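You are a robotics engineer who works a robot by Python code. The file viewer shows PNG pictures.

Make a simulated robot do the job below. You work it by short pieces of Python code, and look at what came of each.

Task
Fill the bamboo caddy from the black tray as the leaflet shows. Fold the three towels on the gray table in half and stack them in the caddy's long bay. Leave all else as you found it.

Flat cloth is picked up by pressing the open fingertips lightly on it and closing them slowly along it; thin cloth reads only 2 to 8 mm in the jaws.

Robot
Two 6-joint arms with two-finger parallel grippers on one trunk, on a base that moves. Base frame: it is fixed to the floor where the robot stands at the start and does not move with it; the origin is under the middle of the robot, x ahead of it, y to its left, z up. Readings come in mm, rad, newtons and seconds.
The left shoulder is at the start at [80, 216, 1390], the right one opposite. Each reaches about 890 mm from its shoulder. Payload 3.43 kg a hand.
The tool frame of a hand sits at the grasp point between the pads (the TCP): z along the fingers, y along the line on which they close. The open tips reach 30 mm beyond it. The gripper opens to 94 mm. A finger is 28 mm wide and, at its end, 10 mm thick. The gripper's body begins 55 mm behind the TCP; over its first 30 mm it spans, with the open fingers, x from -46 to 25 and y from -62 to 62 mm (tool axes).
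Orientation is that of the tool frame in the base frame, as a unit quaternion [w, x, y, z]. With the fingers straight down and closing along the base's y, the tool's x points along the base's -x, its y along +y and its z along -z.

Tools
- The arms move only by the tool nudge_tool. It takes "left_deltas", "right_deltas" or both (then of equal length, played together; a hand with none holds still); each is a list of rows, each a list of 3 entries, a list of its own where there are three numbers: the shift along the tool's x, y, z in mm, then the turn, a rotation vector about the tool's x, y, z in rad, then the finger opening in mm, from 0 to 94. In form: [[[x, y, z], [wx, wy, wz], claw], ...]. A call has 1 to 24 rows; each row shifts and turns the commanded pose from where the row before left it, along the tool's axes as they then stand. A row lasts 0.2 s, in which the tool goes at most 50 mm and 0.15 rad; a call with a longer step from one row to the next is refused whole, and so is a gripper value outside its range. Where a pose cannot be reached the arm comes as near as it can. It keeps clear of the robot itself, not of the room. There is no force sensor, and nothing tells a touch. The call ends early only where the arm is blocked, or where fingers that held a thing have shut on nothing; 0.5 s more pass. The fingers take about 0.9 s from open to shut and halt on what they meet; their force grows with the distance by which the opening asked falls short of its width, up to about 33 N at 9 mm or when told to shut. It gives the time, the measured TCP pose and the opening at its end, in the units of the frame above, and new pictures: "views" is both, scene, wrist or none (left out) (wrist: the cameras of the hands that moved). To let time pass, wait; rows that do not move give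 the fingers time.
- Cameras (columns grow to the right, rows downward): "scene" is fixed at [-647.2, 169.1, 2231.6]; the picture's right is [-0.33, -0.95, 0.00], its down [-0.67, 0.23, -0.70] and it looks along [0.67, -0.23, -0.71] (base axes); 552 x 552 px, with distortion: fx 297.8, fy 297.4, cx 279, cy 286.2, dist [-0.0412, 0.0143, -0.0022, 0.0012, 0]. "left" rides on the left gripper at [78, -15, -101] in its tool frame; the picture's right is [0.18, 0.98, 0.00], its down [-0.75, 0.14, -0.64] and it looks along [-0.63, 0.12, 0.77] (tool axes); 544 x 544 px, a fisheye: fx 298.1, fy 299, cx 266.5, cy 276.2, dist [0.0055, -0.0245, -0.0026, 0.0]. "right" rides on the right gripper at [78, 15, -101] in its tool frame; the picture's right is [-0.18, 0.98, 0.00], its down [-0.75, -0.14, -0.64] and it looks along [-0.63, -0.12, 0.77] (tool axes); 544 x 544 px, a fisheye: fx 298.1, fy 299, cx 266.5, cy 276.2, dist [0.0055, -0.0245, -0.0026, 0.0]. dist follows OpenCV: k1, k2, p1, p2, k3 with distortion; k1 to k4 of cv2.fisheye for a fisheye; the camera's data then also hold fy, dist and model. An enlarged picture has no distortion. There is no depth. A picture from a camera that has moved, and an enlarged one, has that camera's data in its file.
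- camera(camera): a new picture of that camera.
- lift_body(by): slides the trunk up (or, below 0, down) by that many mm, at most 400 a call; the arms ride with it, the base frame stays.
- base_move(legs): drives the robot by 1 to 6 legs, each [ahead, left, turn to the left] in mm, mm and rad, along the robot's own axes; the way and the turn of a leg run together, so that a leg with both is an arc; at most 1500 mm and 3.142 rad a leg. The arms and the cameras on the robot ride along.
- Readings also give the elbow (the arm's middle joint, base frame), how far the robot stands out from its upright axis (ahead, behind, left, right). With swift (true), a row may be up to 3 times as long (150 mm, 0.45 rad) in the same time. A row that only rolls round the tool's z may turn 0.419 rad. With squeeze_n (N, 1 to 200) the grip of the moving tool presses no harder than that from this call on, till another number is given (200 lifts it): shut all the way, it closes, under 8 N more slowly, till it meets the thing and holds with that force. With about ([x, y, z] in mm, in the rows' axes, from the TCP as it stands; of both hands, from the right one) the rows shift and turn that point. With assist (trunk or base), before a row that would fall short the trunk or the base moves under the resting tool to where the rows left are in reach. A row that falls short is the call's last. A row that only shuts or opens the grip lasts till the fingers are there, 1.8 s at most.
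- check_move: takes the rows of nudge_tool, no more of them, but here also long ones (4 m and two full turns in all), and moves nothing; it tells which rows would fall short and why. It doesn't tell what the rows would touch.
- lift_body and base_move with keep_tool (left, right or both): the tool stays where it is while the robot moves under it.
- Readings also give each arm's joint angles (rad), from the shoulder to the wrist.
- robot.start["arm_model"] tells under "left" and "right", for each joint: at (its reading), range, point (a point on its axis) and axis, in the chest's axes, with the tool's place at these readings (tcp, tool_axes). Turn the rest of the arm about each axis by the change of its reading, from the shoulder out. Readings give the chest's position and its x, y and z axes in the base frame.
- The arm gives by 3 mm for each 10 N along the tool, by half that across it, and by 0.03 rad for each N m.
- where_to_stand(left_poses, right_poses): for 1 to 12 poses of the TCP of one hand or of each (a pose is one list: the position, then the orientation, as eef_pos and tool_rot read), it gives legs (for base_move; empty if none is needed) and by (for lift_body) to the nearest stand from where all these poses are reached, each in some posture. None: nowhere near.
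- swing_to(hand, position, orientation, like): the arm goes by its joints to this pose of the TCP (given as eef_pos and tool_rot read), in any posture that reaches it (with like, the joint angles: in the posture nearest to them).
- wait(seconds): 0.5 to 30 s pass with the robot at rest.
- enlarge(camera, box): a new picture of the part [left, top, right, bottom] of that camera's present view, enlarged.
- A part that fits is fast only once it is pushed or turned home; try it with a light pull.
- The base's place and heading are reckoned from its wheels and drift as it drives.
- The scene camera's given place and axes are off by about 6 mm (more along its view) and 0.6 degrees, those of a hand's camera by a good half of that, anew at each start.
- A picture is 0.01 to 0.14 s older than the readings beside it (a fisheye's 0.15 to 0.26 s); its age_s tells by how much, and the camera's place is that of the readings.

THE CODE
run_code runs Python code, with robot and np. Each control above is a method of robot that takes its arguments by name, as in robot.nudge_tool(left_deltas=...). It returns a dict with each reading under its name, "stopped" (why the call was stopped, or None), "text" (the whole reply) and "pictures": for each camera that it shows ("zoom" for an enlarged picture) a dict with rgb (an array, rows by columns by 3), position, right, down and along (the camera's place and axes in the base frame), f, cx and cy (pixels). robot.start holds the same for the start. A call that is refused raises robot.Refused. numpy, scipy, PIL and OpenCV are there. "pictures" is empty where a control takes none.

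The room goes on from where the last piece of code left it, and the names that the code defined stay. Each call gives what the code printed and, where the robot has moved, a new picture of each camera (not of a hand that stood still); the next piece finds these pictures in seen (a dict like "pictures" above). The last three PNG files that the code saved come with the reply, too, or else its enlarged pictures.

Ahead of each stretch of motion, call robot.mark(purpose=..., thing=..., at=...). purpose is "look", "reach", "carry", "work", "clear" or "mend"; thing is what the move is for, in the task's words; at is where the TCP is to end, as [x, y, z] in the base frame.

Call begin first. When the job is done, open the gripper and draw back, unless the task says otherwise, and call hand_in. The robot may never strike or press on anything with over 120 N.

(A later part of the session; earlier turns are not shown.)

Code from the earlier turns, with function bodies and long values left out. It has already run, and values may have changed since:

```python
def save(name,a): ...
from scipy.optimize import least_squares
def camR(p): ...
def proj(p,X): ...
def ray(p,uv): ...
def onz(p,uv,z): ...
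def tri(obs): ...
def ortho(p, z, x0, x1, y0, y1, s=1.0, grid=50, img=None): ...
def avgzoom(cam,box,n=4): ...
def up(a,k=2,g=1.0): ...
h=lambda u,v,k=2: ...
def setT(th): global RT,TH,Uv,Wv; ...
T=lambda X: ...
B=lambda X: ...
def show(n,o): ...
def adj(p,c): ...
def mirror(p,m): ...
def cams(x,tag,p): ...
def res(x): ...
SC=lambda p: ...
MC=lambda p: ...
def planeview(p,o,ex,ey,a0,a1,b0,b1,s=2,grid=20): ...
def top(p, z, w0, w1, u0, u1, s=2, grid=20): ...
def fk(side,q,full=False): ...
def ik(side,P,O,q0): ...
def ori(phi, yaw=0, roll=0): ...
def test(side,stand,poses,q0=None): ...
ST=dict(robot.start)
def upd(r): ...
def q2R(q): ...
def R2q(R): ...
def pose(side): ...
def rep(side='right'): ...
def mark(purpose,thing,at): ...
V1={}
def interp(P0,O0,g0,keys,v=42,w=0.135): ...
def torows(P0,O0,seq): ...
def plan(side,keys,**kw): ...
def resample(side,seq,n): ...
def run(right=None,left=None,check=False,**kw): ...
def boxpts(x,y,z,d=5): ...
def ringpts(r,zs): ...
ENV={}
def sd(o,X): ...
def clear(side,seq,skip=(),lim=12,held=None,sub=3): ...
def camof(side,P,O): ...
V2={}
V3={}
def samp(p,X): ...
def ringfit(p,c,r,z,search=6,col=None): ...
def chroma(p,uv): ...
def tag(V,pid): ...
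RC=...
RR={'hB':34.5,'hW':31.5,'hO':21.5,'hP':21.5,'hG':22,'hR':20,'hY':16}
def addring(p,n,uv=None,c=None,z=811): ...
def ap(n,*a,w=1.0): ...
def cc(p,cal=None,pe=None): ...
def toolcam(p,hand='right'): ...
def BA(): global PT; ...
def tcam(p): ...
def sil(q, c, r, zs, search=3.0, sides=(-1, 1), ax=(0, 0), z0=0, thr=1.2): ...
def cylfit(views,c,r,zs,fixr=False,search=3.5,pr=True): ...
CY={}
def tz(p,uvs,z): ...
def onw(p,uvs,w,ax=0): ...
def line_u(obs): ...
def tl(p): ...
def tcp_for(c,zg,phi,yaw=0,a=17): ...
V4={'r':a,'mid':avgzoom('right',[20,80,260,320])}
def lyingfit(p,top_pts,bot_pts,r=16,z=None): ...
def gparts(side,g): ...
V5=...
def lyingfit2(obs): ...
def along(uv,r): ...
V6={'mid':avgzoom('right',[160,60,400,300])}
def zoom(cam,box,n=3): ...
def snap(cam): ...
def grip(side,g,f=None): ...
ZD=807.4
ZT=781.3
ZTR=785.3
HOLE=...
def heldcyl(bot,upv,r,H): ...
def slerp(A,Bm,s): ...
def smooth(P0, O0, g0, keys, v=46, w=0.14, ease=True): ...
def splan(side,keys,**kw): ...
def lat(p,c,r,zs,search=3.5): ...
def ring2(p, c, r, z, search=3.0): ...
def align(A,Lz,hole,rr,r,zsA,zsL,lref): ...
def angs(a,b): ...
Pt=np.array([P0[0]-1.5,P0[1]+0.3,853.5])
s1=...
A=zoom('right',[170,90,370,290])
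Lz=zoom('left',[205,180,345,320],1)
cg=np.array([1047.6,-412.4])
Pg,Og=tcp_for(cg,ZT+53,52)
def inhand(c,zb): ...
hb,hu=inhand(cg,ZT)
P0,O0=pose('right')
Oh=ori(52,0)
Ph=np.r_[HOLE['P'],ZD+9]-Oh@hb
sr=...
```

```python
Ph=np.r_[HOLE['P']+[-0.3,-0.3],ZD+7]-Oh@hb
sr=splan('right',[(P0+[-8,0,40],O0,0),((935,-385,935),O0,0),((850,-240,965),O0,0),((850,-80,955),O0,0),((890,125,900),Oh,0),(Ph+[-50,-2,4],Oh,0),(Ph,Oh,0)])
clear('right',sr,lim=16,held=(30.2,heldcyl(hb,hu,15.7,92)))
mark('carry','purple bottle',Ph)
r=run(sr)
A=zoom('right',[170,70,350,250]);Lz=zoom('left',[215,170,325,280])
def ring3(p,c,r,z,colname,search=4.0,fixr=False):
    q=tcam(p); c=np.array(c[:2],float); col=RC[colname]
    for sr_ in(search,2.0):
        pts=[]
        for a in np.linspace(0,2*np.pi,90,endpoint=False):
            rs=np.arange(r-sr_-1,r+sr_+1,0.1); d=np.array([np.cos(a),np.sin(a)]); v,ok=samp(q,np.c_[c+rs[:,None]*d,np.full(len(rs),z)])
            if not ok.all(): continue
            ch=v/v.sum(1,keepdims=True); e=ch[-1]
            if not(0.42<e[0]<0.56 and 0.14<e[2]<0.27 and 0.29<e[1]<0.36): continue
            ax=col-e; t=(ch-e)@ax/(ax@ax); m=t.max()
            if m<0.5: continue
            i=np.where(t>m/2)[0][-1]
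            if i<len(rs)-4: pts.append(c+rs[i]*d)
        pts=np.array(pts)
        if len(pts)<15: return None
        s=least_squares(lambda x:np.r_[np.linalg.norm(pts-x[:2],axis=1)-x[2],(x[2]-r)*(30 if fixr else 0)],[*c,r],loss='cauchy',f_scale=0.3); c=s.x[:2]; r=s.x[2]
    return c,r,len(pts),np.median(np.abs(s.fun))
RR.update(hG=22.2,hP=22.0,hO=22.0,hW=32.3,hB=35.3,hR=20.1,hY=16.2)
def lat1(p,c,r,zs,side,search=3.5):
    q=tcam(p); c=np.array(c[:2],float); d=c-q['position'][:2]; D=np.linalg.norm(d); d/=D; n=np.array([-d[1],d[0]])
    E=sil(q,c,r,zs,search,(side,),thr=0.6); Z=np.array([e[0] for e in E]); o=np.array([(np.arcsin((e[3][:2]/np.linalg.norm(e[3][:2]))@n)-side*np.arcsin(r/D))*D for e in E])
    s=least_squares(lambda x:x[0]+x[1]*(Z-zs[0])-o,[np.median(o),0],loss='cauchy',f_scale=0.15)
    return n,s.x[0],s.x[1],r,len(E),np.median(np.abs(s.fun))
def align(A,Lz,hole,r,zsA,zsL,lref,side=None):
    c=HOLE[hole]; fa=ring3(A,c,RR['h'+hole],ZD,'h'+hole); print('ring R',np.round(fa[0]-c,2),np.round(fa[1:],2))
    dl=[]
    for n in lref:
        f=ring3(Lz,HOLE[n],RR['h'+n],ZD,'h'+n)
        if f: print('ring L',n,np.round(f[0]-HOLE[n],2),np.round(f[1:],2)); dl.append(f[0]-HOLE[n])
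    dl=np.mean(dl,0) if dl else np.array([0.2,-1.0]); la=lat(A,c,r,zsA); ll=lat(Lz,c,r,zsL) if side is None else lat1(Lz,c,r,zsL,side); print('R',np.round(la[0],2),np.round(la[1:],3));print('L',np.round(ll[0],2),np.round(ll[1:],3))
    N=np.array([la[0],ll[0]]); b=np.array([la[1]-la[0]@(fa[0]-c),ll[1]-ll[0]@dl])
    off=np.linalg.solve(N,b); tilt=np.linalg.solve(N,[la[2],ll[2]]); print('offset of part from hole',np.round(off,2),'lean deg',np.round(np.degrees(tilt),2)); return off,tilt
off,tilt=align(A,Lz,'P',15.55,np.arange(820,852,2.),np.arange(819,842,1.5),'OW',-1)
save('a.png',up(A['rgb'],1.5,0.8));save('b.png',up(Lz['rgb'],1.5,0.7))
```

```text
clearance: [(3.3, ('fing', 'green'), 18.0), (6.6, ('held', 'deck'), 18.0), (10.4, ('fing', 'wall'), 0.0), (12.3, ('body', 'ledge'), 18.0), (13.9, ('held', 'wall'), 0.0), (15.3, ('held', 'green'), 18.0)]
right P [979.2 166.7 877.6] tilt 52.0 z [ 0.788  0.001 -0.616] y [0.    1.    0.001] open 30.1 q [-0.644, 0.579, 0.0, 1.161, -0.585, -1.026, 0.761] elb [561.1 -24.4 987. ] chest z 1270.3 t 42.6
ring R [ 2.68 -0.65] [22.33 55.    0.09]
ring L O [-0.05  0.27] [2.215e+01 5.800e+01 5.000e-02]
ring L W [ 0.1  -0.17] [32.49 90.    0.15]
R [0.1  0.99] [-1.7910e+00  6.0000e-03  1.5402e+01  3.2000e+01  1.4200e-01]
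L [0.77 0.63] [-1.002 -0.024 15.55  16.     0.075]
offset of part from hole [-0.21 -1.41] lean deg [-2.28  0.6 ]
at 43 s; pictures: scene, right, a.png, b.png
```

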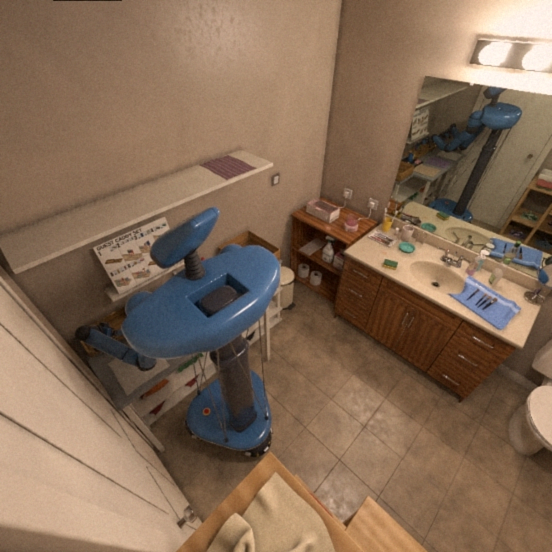

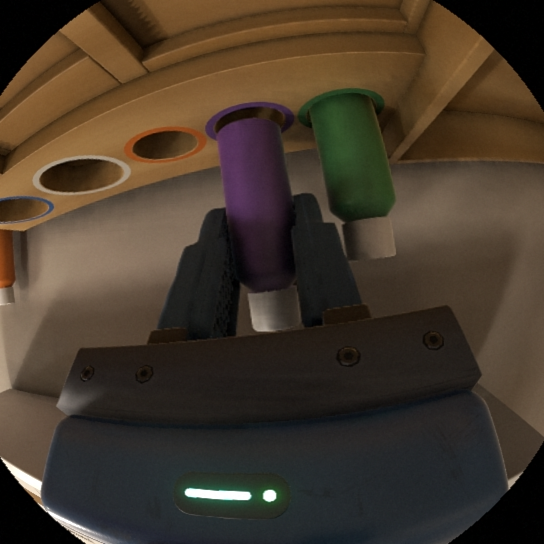

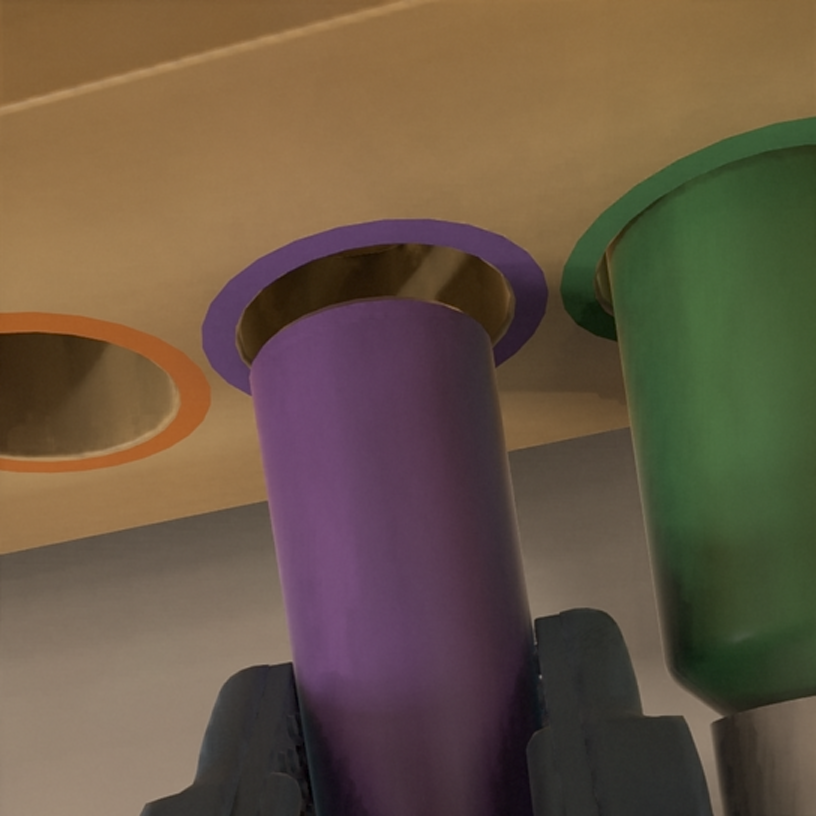

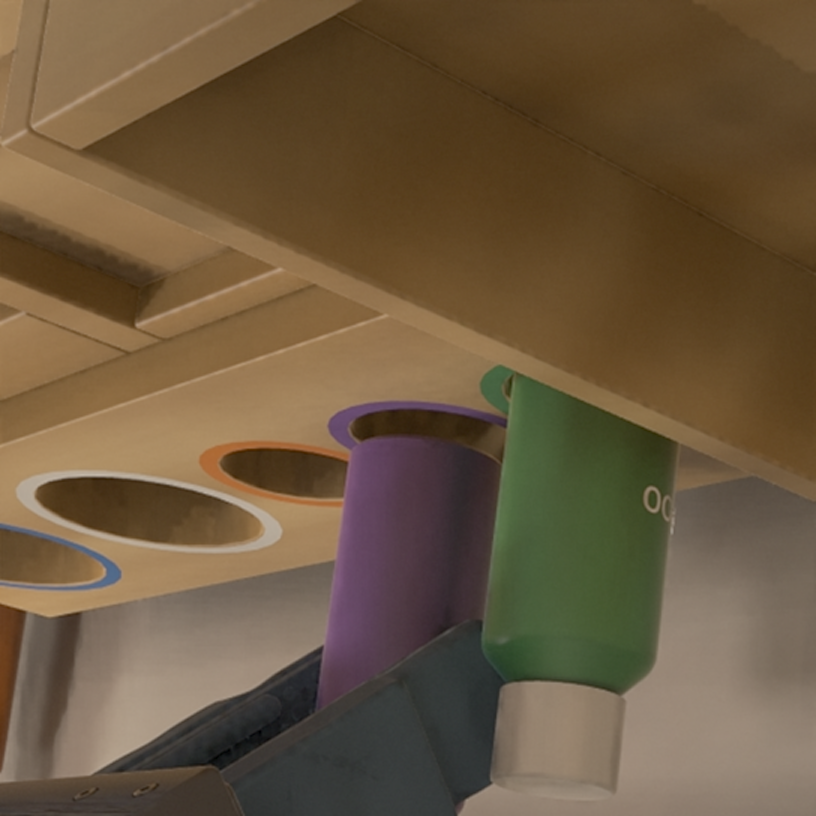

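```python
print('green top',onw(Lz,[(556*4/3,782*4/3)],214.4,1))
def lower_in(hb,off,O1,zb,g=0,vz=8):
    P0,O0=pose('right'); b=P0+O0@hb; b1=np.r_[b[:2]-off,b[2]-3]; b2=np.r_[b1[:2],zb]
    sr=plan('right',[(b1-O1@hb,O1,g),(b2-O1@hb,O1,g,vz)]); return sr
sr=lower_in(hb,off*0.8,ori(50.7,0),788.3)
clear('right',sr,lim=12,held=(30.2,None))
mark('carry','purple bottle',sr[-1][0])
r=run(sr)
A=zoom('right',[170,70,350,250],1);save('a.png',up(A['rgb'],1.2,0.8))
```

```text
green top [[992.5 214.4 880. ]]
  clearance: [(0.5, ('fing', 'green'), 0.7), (11.6, ('body', 'ledge'), 0.0)]
right P [979.8 167.7 853.2] tilt 50.9 z [ 0.776 -0.004 -0.631] y [ 0.004  1.    -0.002] open 30.1 q [-0.642, 0.59, 0.0, 1.073, -0.597, -0.976, 0.801] elb [564.2 -22.6 990. ] chest z 1270.3 t 43.9
at 44 s; pictures: scene, right, a.png
```

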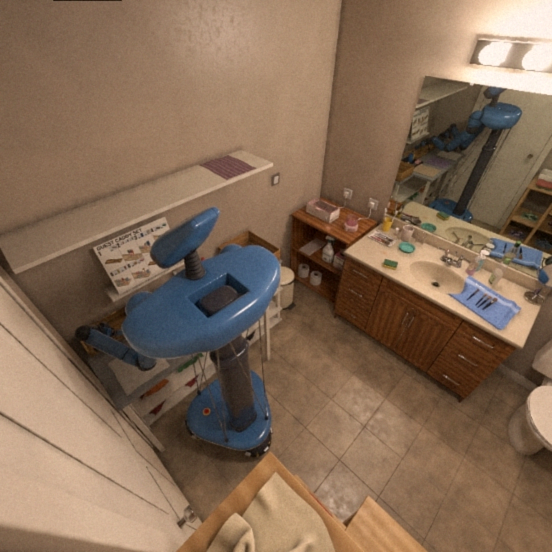

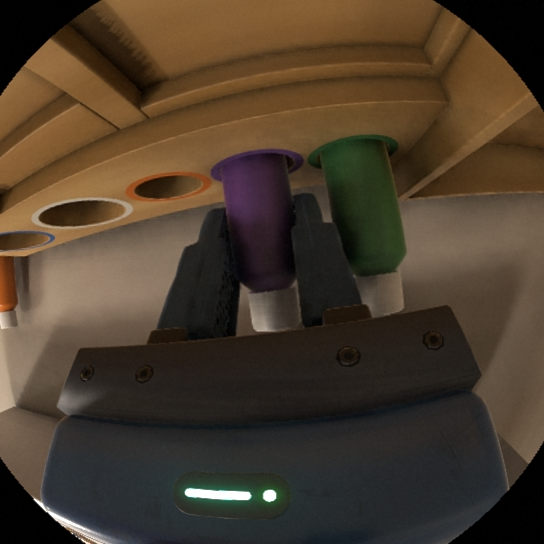

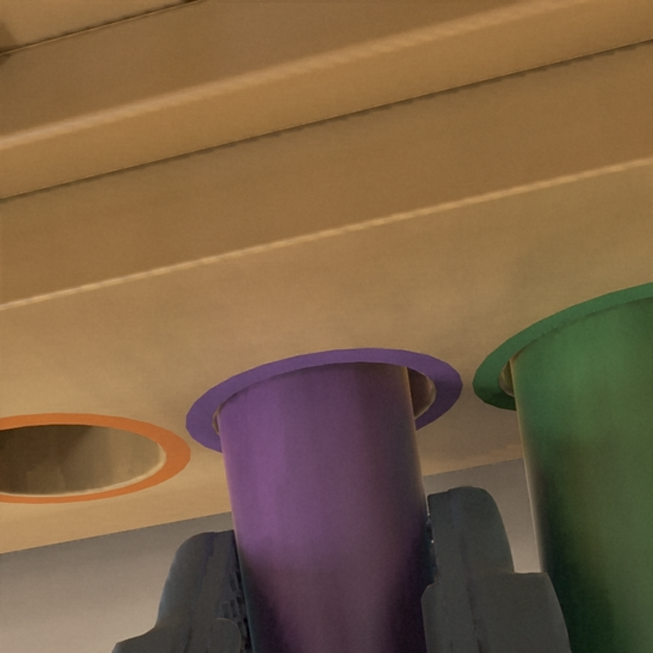

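```python
mark('clear','purple bottle',[920,167,880])
grip('right',35.5)
ENV['purple']=('cyl',tuple(HOLE['P']),15.6,787,858);ENV['green']=('cyl',tuple(HOLE['G']),15.6,787,858)
ENV['purple.c']=('cyl',tuple(HOLE['P']),11.5,858,880);ENV['green.c']=('cyl',tuple(HOLE['G']),11.5,858,880)
ENV['wall']=('box',(1071.5,-1500,0),(1200,900,2000)); ENV['orange']=('cyl',(1049.3,-125.5),15.6,ZT,874)
for phi,yaw,a_,zg in[(52,-11,24,53),(54,-11,23,52),(53,-10,23,54)]:
    Pg,Og=tcp_for((1049.3,-125.5),ZT+zg,phi,yaw,a_); print(phi,yaw,np.round(Pg,1)); dv=np.array([np.cos(np.radians(yaw)),np.sin(np.radians(yaw)),0])
    clear('right',[(Pg-60*dv+[0,0,25],Og,42),(Pg-25*dv+[0,0,6],Og,42),(Pg,Og,42)],lim=20)
```

```text
opening 35.1 t 44.9
52 -11 [1030.7 -121.9  849.1]
  clearance: [(3.2, ('fing', 'wall'), 2.0), (5.4, ('fing', 'orange'), 1.7), (5.7, ('cam', 'yellow'), 2.0), (15.7, ('wrist', 'ledge'), 2.0), (15.9, ('body', 'ledge'), 0.0), (19.3, ('body', 'blue'), 0.3)]
54 -11 [1031.  -121.9  846.8]
  clearance: [(2.6, ('fing', 'wall'), 2.0), (5.4, ('fing', 'orange'), 1.7), (5.6, ('cam', 'yellow'), 2.0), (16.9, ('body', 'blue'), 0.3)]
53 -10 [1031.2 -122.3  849.1]
  clearance: [(2.9, ('cam', 'yellow'), 2.0), (3.0, ('fing', 'wall'), 2.0), (5.4, ('fing', 'orange'), 1.7), (17.3, ('body', 'blue'), 0.3), (17.7, ('body', 'ledge'), 0.0), (17.8, ('wrist', 'ledge'), 2.0)]
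at 45 s; pictures: scene, right
```

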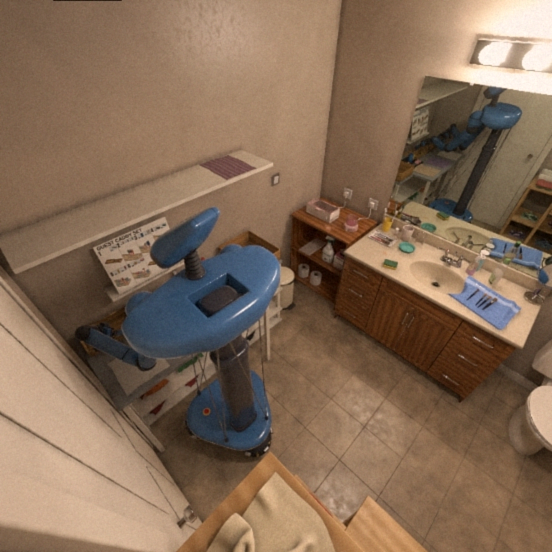

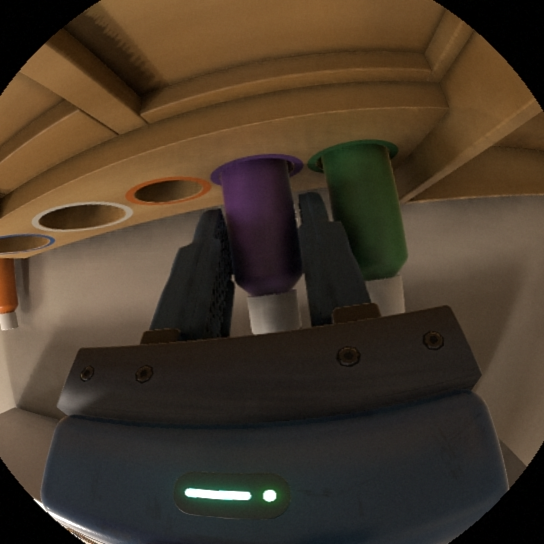

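```python
P0,O0=pose('right')
yaw=-12; Pg,Og=tcp_for((1049.3,-125.5),ZT+53,52,yaw,24); dv=np.array([np.cos(np.radians(yaw)),np.sin(np.radians(yaw)),0])
s1=plan('right',[(P0+[-18,0,6],O0,35.5,12)])
s1+=smooth(*s1[-1],[(P0+[-58,0,24],O0,37),((915,60,890),ori(52,-6),42),((945,-85,880),Og,44),(Pg-48*dv+[0,0,14],Og,44)])
clear('right',s1+interp(*s1[-1],[(Pg,Og,42)]),lim=14); print(len(s1),run(s1,check=True))
mark('reach','orange bottle',Pg)
r=run(s1)
A=zoom('right',[170,90,370,290]);Lz=zoom('left',[170,200,270,300])
co,_=cylfit([A,V2['mid'],V5['rt'],V5['lcad']],(1049.3,-125.5),15.6,np.arange(812,845,3.))
la=lat(A,(1049.3,-125.5),15.6,np.arange(790,845,3.)); print(la[0],np.round(la[1:],3))
save('a.png',up(A['rgb'],2,0.8));save('b.png',up(Lz['rgb'],1.3,0.7))
```

```text
clearance: [(1.7, ('fing', 'purple'), 0.0), (2.7, ('fing', 'wall'), 12.0), (3.0, ('fing', 'green'), 0.0), (5.4, ('fing', 'orange'), 12.0), (6.1, ('fing', 'purple.c'), 0.0), (6.4, ('fing', 'green.c'), 0.0), (8.3, ('cam', 'yellow'), 12.0)]
11 every row is in reach
right P [ 985.5 -111.2  863.1] tilt 52.2 z [ 0.774 -0.157 -0.613] y [0.2   0.98  0.001] open 45.1 q [-0.185, 0.297, 0.0, 1.56, -0.354, -1.014, 0.436] elb [ 517.  -135.3  935. ] chest z 1270.3 t 48.2
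[1049.3 -125.2] r 15.96 n 87 res 0.25
[0.2824186  0.95929127] [3.6300e-01 3.0000e-03 1.5938e+01 3.8000e+01 1.8000e-02]
at 48 s; pictures: scene, right, a.png, b.png
```

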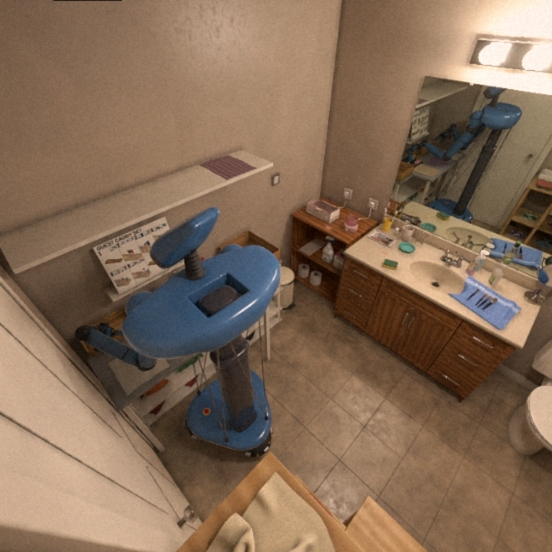

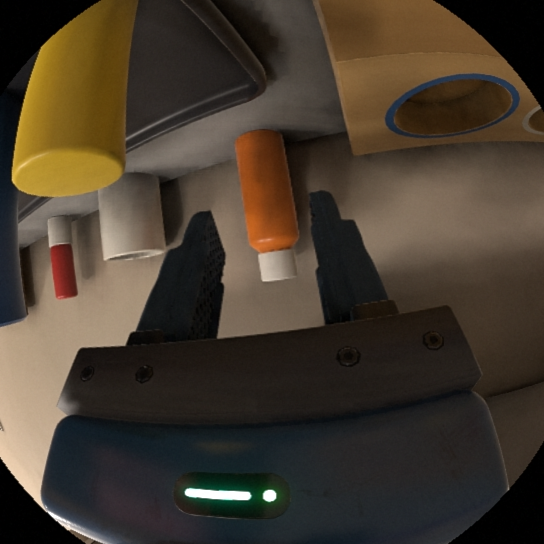

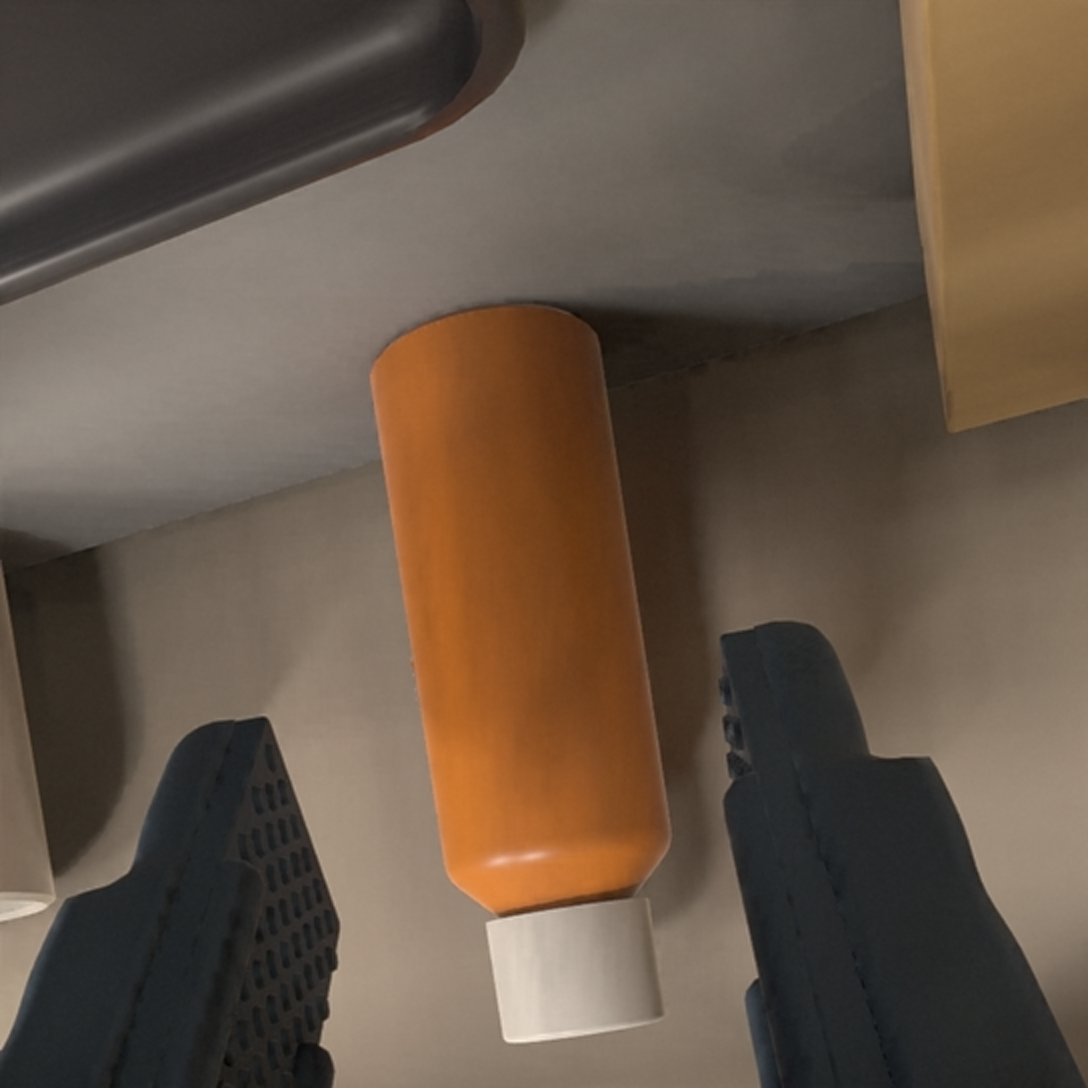

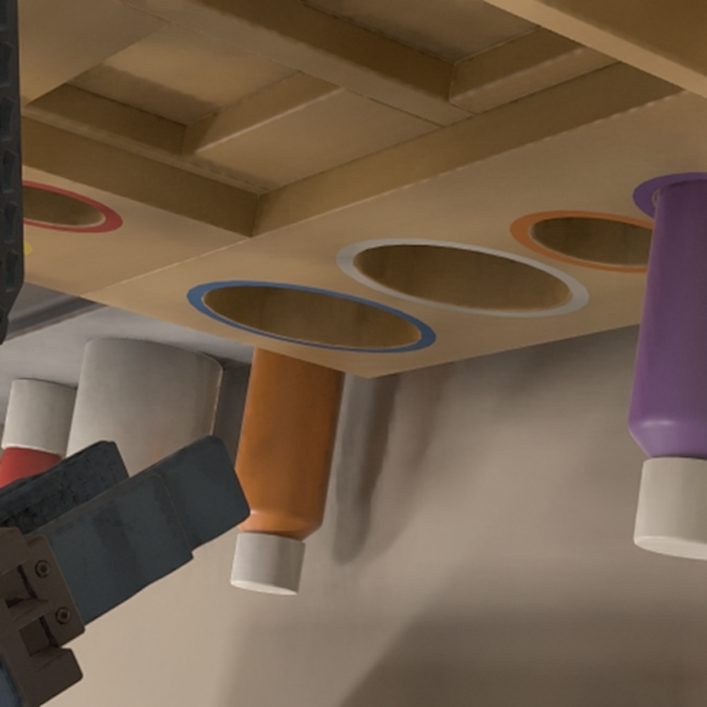

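```python
print('wall',tz(A,[(100,548),(700,368),(920,297)],ZT).tolist(),'base',tz(A,[(485,306)],ZT))
cg=np.array([1049.2,-125.1]); Pg,Og=tcp_for(cg,ZT+53,52,yaw,24)
r=run(plan('right',[(Pg-16*dv+[0,0,3],Og,42,32),(Pg,Og,42,8)]))
grip('right',0,16)
hb,hu=inhand(cg,ZT)
assert 27<ST['right_opening']<34
ENV.pop('orange')
P0,O0=pose('right')
Oh=ori(52,0); Ph=np.r_[HOLE['O']+[-0.3,0],ZD+7]-Oh@hb; print(Ph)
sr=splan('right',[(P0-8*dv+[0,0,10],O0,0),(P0-45*dv+[0,0,25],O0,0),((945,-85,890),O0,0),((925,80,892),Oh,0),(Ph+[-40,-2,4],Oh,0),(Ph,Oh,0)],v=36)
clear('right',sr,lim=16,held=(30.2,heldcyl(hb,hu,15.7,92))); print(len(sr),run(sr,check=True))
```

```text
wall [[1070.6, -204.1, 781.3], [1068.5, -98.7, 781.3], [1066.4, -67.8, 781.3]] base [[1033.  -119.2  781.3]]
right P [1030.6 -121.   848.8] tilt 52.1 z [ 0.771 -0.165 -0.614] y [ 0.209  0.978 -0.   ] open 42.1 q [-0.152, 0.417, 0.0, 1.335, -0.36, -0.908, 0.454] elb [ 556.3 -134.5  954. ] chest z 1270.3 t 49.6
opening 30.2 t 51.0
in hand [41.9  0.2 56.9]
[974.22313014 121.68205037 882.42550567]
  clearance: [(5.2, ('fing', 'purple'), 11.0), (6.6, ('held', 'deck'), 11.0), (7.9, ('body', 'ledge'), 1.3), (8.8, ('held', 'tray.b'), 0.7), (9.3, ('fing', 'purple.c'), 11.0), (10.0, ('held', 'table'), 0.0), (11.8, ('cam', 'yellow'), 0.0), (12.0, ('wrist', 'ledge'), 0.0), (12.1, ('held', 'tray.l'), 1.0), (14.3, ('held', 'deck.f'), 3.3), (14.4, ('held', 'purple'), 11.0)]
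12 every row is in reach
at 51 s; pictures: scene, right
```

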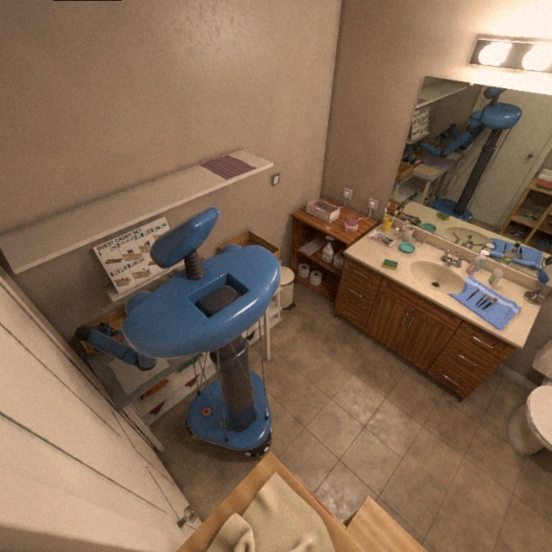

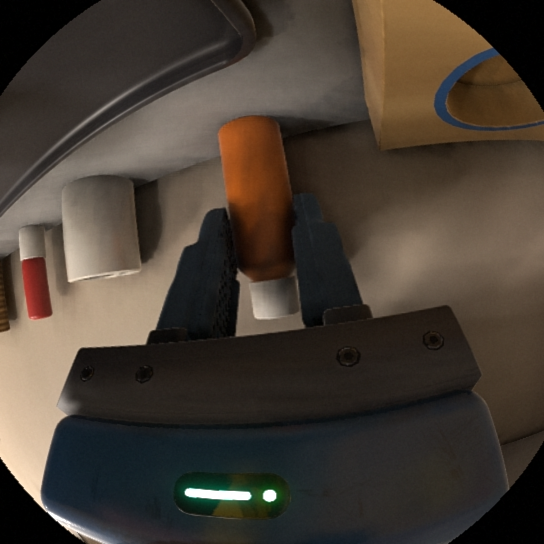

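```python
sr=plan('right',[(P0-5*dv+[0,0,8],O0,0)])
sr+=smooth(*sr[-1],[(P0-45*dv+[0,0,24],O0,0),((945,-85,890),O0,0),((925,80,892),Oh,0),(Ph+[-40,-2,4],Oh,0),(Ph,Oh,0)],v=36)
clear('right',sr,lim=12,held=(30.2,heldcyl(hb,hu,15.7,92)))
mark('carry','orange bottle',Ph)
r=run(sr)
A=zoom('right',[170,70,350,250]);Lz=zoom('left',[200,180,310,290])
off,tilt=align(A,Lz,'O',15.7,np.arange(820,852,2.),np.arange(819,838,1.5),'W',-1)
save('a.png',up(A['rgb'],1.3,0.8));save('b.png',up(Lz['rgb'],1.3,0.7))
```

```text
clearance: [(5.2, ('fing', 'purple'), 11.0), (6.6, ('held', 'deck'), 11.0), (7.8, ('held', 'table'), 0.0), (8.6, ('body', 'ledge'), 2.0), (8.7, ('cam', 'yellow'), 0.0), (8.8, ('fing', 'wall'), 0.0), (8.9, ('held', 'tray.b'), 1.3), (9.3, ('fing', 'purple.c'), 11.0), (9.8, ('wrist', 'ledge'), 0.0), (10.7, ('held', 'tray.l'), 1.7), (11.6, ('held', 'wall'), 0.0)]
right P [974.  122.8 880.9] tilt 52.1 z [ 0.789 -0.008 -0.614] y [ 0.006  1.    -0.006] open 30.1 q [-0.585, 0.489, 0.0, 1.321, -0.529, -1.059, 0.663] elb [547.5 -50.1 968. ] chest z 1270.3 t 53.8
ring R [1.99 0.62] [2.235e+01 6.200e+01 6.000e-02]
ring L W [ 0.86 -1.13] [32.85 58.    0.1 ]
R [0.12 0.99] [-4.4700e-01  1.8000e-02  1.5436e+01  3.2000e+01  4.4000e-02]
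L [0.81 0.58] [-1.245  0.053 15.7   13.     0.092]
offset of part from hole [-0.71 -1.22] lean deg [3.26 0.62]
at 54 s; pictures: scene, right, a.png, b.png
```

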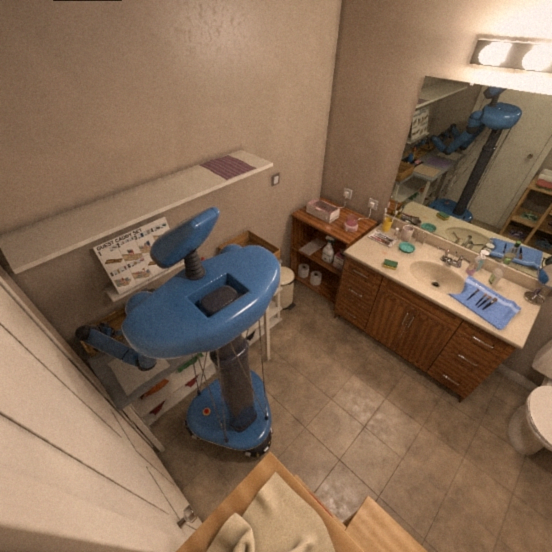

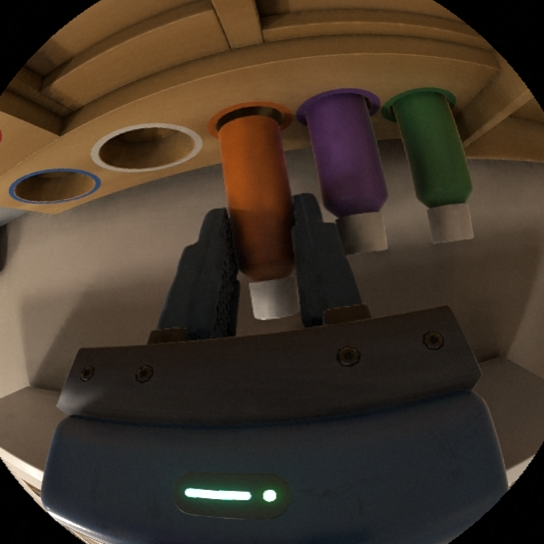

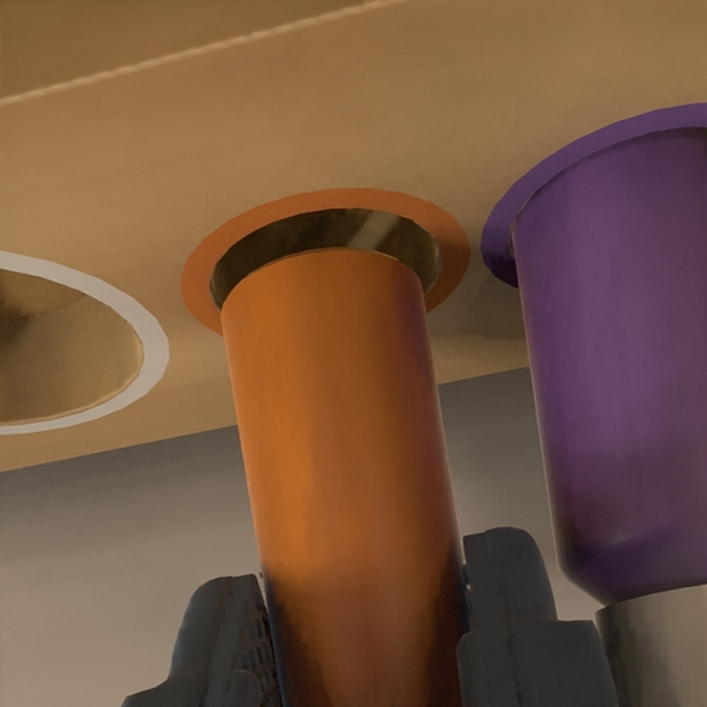

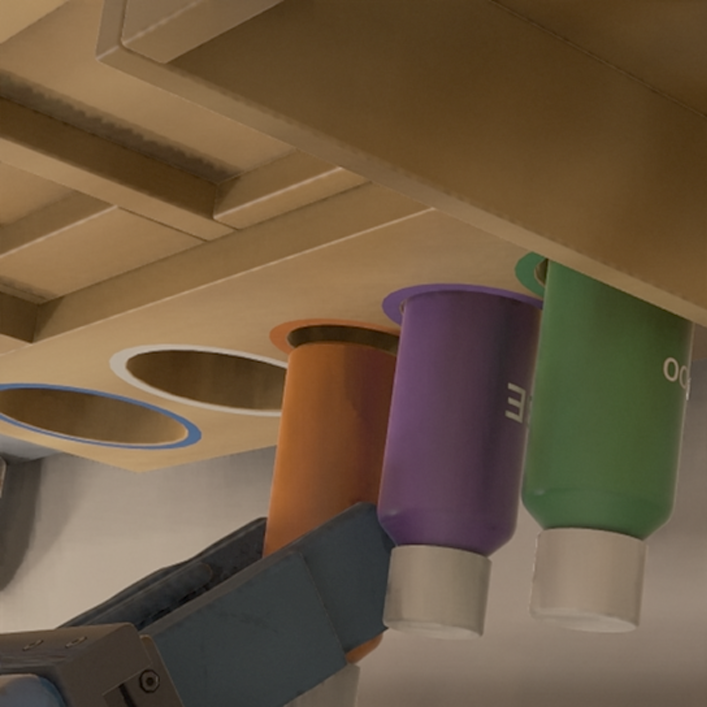

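```python
sr=lower_in(hb,np.array([-0.8,-0.9]),ori(53.2,0),788.0)
mark('carry','orange bottle',sr[-1][0])
r=run(sr)
A=zoom('right',[170,70,350,250],1);save('a.png',up(A['rgb'],1.0,0.8))
# blue cup and jar measures
cb,rb=cylfit([V2['mid'],V3['rt'],(V6['lid'],(1,-1))],(895,-202),28.8,np.arange(790,860,4.))
cj,rj=cylfit([V2['lcad'],V3['rt'],V5['rt'],V4['red']],(1045.5,-239.5),26,np.arange(795,835,4.))
print(ring3(V1['cad'],(994,-16),35,ZD,'hB'),ring3(V2['cad'],(994,-16),35,ZD,'hB'),ring3(V5['lcad'],(994,-16),35,ZD,'hB'))
```

```text
right P [974.1 122.9 856.9] tilt 53.3 z [ 0.802  0.001 -0.598] y [-0.002  1.    -0.001] open 30.1 q [-0.585, 0.473, 0.0, 1.26, -0.56, -0.969, 0.712] elb [543.  -52.3 965. ] chest z 1270.4 t 54.9
[ 896.  -202.2] r 28.91 n 76 res 0.09
[1046.5 -239.8] r 26.13 n 73 res 0.3
(array([994.97117681, -15.64871585]), np.float64(34.7940778491697), 80, np.float64(0.09951055360576078)) (array([995.53626312, -15.66950658]), np.float64(34.81414674521835), 90, np.float64(0.08893305699109533)) (array([994.78479117, -16.07127543]), np.float64(35.646327106894745), 90, np.float64(0.3464601744374889))
at 55 s; pictures: scene, right, a.png
```

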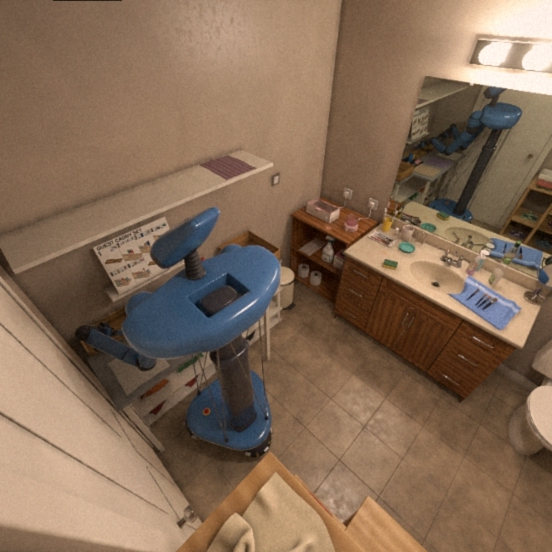

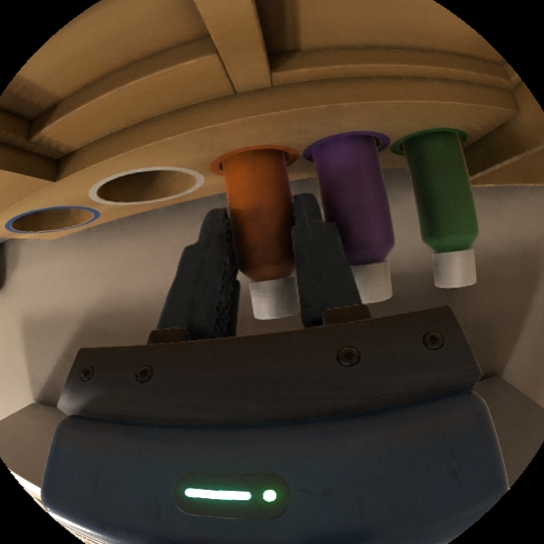

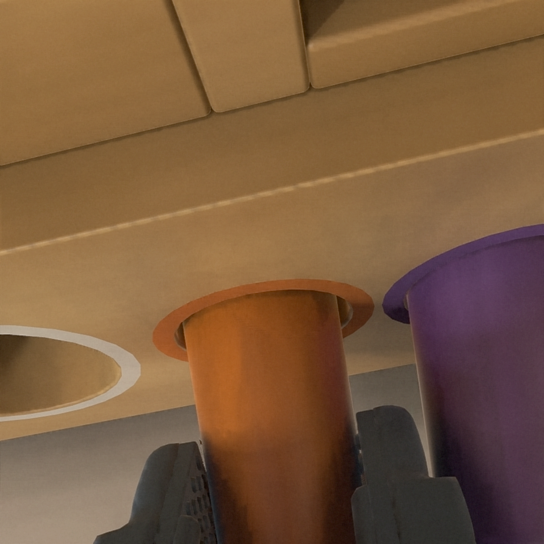

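```python
mark('clear','orange bottle',[915,122,880])
grip('right',35.5)
HOLE['B']=np.array([994.9,-15.8]); RR['hB']=35.0
ENV['orange']=('cyl',tuple(HOLE['O']),15.6,787,858);ENV['orange.c']=('cyl',tuple(HOLE['O']),11.5,858,880)
ENV['blue']=('cyl',tuple(cb),29,ZTR,870); ENV['jar']=('cyl',tuple(cj),26,ZT,841); ENV['wall']=('box',(1070,-1500,0),(1200,900,2000))
P0,O0=pose('right')
Pg,Og=tcp_for(cb,ZTR+48,52,0,17); print(Pg)
s1=plan('right',[(P0+[-18,0,6],O0,35.5,12)])
s1+=smooth(*s1[-1],[(P0+[-60,0,26],O0,38),((835,10,900),Og,70),((810,-150,890),Og,80),(Pg+[-62,0,24],Og,80)])
clear('right',s1+interp(*s1[-1],[(Pg,Og,76)]),lim=14); print(len(s1),run(s1,check=True))
mark('reach','blue cup',Pg)
r=run(s1)
A=zoom('right',[150,60,390,300])
la=lat(A,cb,28.9,np.arange(792,830,3.)); print(la[0],np.round(la[1:],3))
```

```text
opening 35.1 t 55.7
[ 882.64449421 -202.16824431  843.76624508]
  clearance: [(0.8, ('fing', 'orange'), 0.3), (1.2, ('fing', 'purple'), 0.3), (5.3, ('fing', 'orange.c'), 0.0), (5.6, ('fing', 'purple.c'), 0.0), (9.0, ('fing', 'blue'), 14.0)]
13 every row is in reach
right P [ 820.  -202.9  868.1] tilt 52.0 z [ 0.788  0.008 -0.616] y [-0.007  1.     0.005] open 79.9 q [0.148, -0.166, 0.0, 2.131, 0.145, -1.066, -0.164] elb [ 354.9 -157.5  907. ] chest z 1270.3 t 58.8
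[0.06803292 0.99768308] [-2.7810e+00  4.0000e-03  2.8797e+01  2.6000e+01  7.8000e-02]
at 59 s; pictures: scene, right, 286_zoom.png, 287_zoom.png, 288_zoom.png
```

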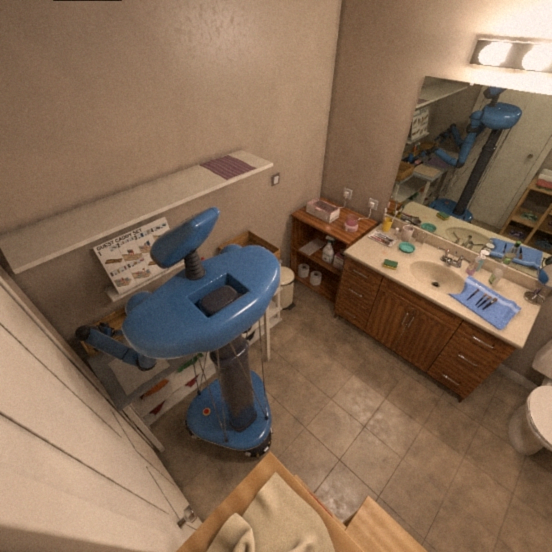

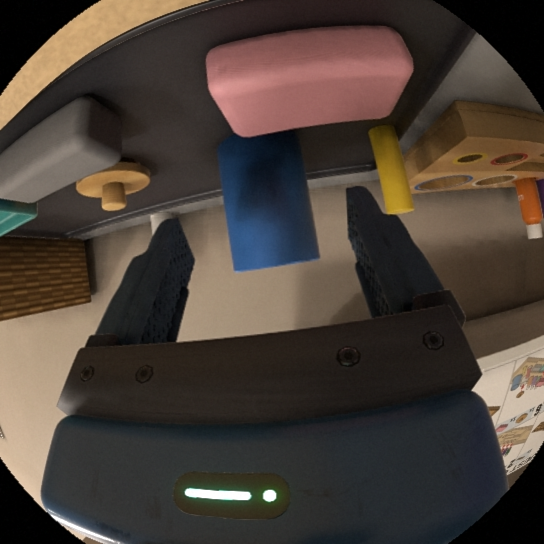

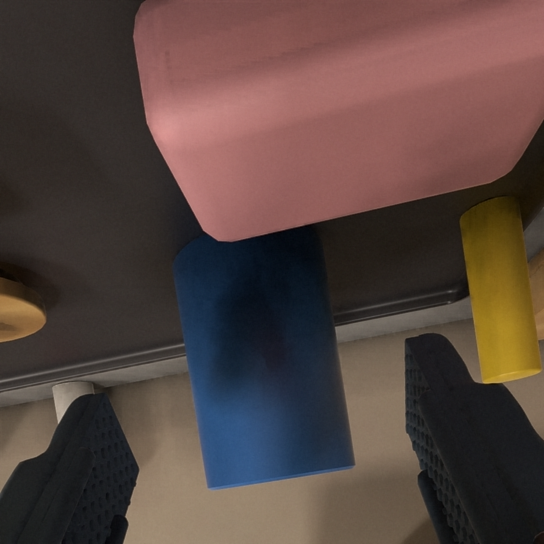

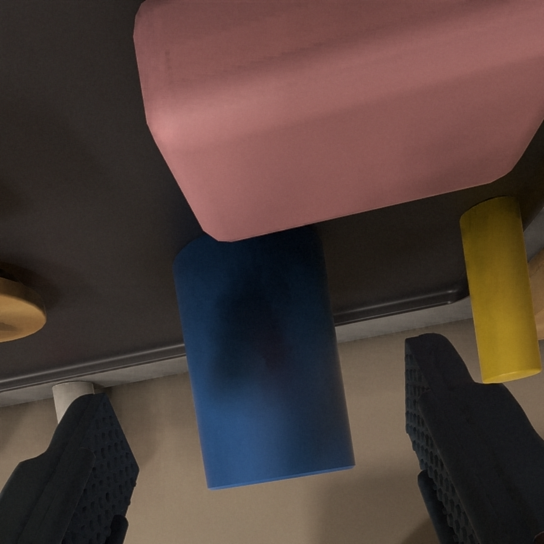

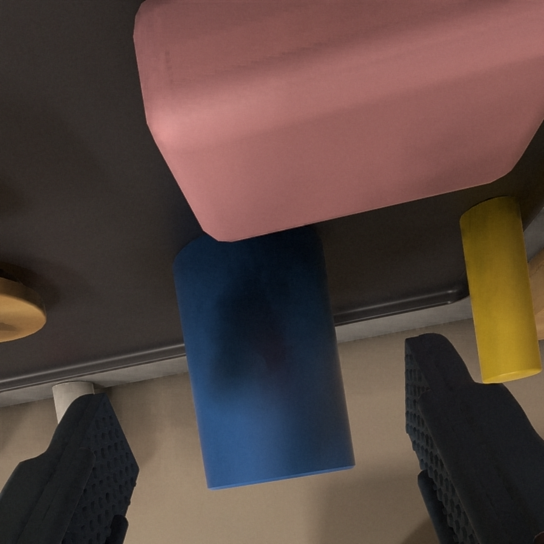

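```python
cg=np.array([896.0,-204.0]); Pg,Og=tcp_for(cg,ZTR+48,52,0,17)
r=run(plan('right',[(Pg+[-18,0,4],Og,74,30),(Pg,Og,72,10)]))
grip('right',0,16)
hb,hu=inhand(cg,ZTR)
assert 53<ST['right_opening']<61
ENV.pop('blue')
P0,O0=pose('right')
Oh=ori(52,0); Ph=np.r_[HOLE['B'],ZD+7]-Oh@hb; print(Ph)
sr=splan('right',[(P0+[0,0,50],O0,0),((880,-170,925),O0,0),((895,-60,920),O0,0),(Ph+[-35,-2,10],Oh,0),(Ph,Oh,0)],v=42)
clear('right',sr,lim=16,held=(57,heldcyl(hb,hu,29,84))); print(len(sr),run(sr,check=True))
mark('carry','blue cup',Ph)
r=run(sr)
A=zoom('right',[140,60,370,290]);Lz=zoom('left',[165,190,275,300])
save('a.png',up(A['rgb'],1.3,0.8));save('b.png',up(Lz['rgb'],1.3,0.7))
off,tilt=align(A,Lz,'B',28.9,np.arange(819,842,1.5),np.arange(817,830,1.),'W',-1)
```

```text
right P [ 883.2 -203.8  843. ] tilt 51.5 z [ 0.783 -0.005 -0.622] y [ 0.005  1.    -0.002] open 72.7 q [0.117, -0.009, 0.0, 1.894, 0.106, -0.99, -0.133] elb [ 411.3 -165.   908. ] chest z 1270.3 t 60.2
opening 59.0 t 61.5
in hand [37.6  0.5 46.3]
[981.56902951 -15.8        872.50833869]
  clearance: [(6.5, ('held', 'deck'), 8.0), (12.8, ('held', 'deck.f'), 7.0), (15.3, ('body', 'ledge'), 8.0), (15.8, ('held', 'yellow'), 4.0)]
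9 every row is in reach
right P [981.7 -15.3 872.8] tilt 52.1 z [ 0.789  0.    -0.614] y [0.003 1.    0.004] open 59.0 q [-0.321, 0.326, 0.0, 1.548, -0.295, -1.009, 0.365] elb [ 520.8 -113.8  939. ] chest z 1270.3 t 63.9
ring R [ 2.51 -0.42] [35.52 59.    0.08]
ring L W [-0.02 -0.48] [32.67 54.    0.11]
R [0.12 0.99] [2.2400e-01 1.0000e-03 2.8855e+01 3.2000e+01 7.2000e-02]
L [0.89 0.46] [-0.682 -0.047 28.9   13.     0.074]
offset of part from hole [-0.73  0.44] lean deg [-3.25  0.44]
at 64 s; pictures: scene, right, a.png, b.png
```

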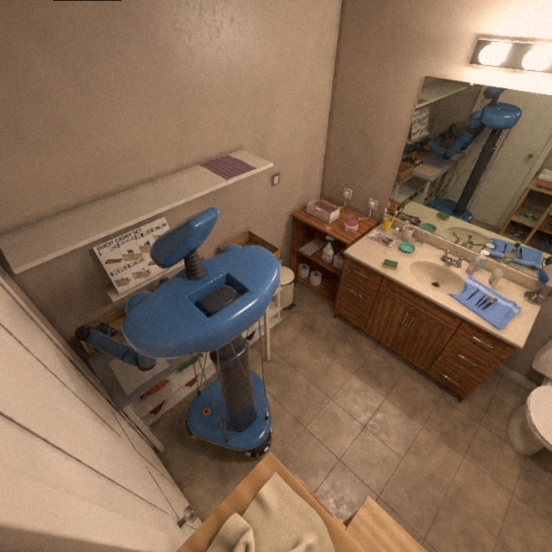

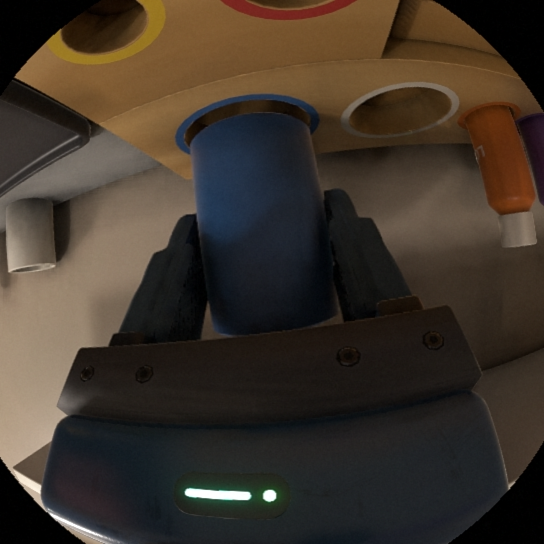

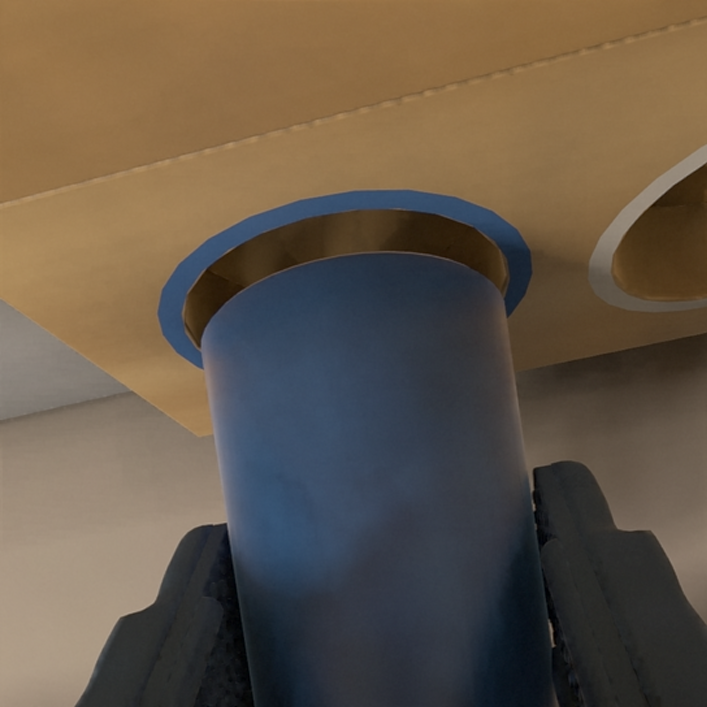

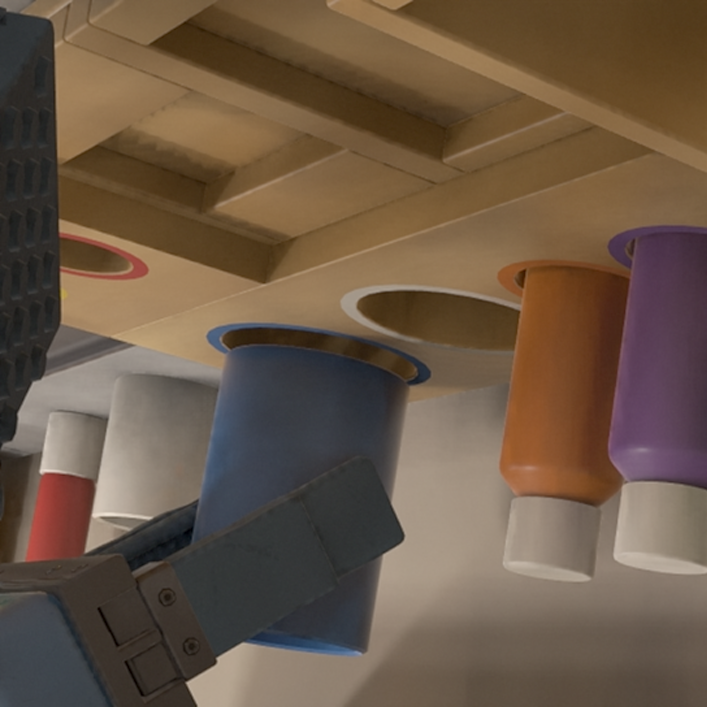

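```python
print(np.round(lat1(Lz,HOLE['B'],28.9,np.r_[np.arange(819,845,1.5),np.arange(872,895,1.5)],1,6)[1:],3))
print(np.round(lat1(Lz,HOLE['B'],28.9,np.arange(819,858,1.5),-1,6)[1:],3))
print(np.round(lat(Lz,HOLE['O'],15.7,np.arange(812,850,1.5),4)[1:],3))
```

```text
[-9.54e-01 -1.00e-02  2.89e+01  3.40e+01  3.50e-02]
[-1.222e+00  9.000e-03  2.890e+01  2.600e+01  1.590e-01]
[-1.3740e+00  1.0000e-03  1.4287e+01  5.2000e+01  3.2600e-01]
at 64 s; pictures: none, as the robot has not moved
```

```python
sr=lower_in(hb,np.array([-1.0,0.3]),ori(51.8,0),788.0)
r=run(sr)
A=zoom('right',[140,60,370,290],1);save('a.png',up(A['rgb'],1.0,0.8))
zb=onw(A,[(544,400)],960); print(pose('right')[0]+pose('right')[1]@hb)
```

```text
right P [983.  -15.4 847.4] tilt 51.9 z [ 0.787 -0.003 -0.616] y [ 0.002  1.    -0.003] open 58.9 q [-0.323, 0.323, 0.0, 1.477, -0.316, -0.942, 0.391] elb [ 519.5 -114.3  938. ] chest z 1270.3 t 65.0
[996.22028481 -15.52352808 789.27778525]
at 65 s; pictures: scene, right, a.png
```

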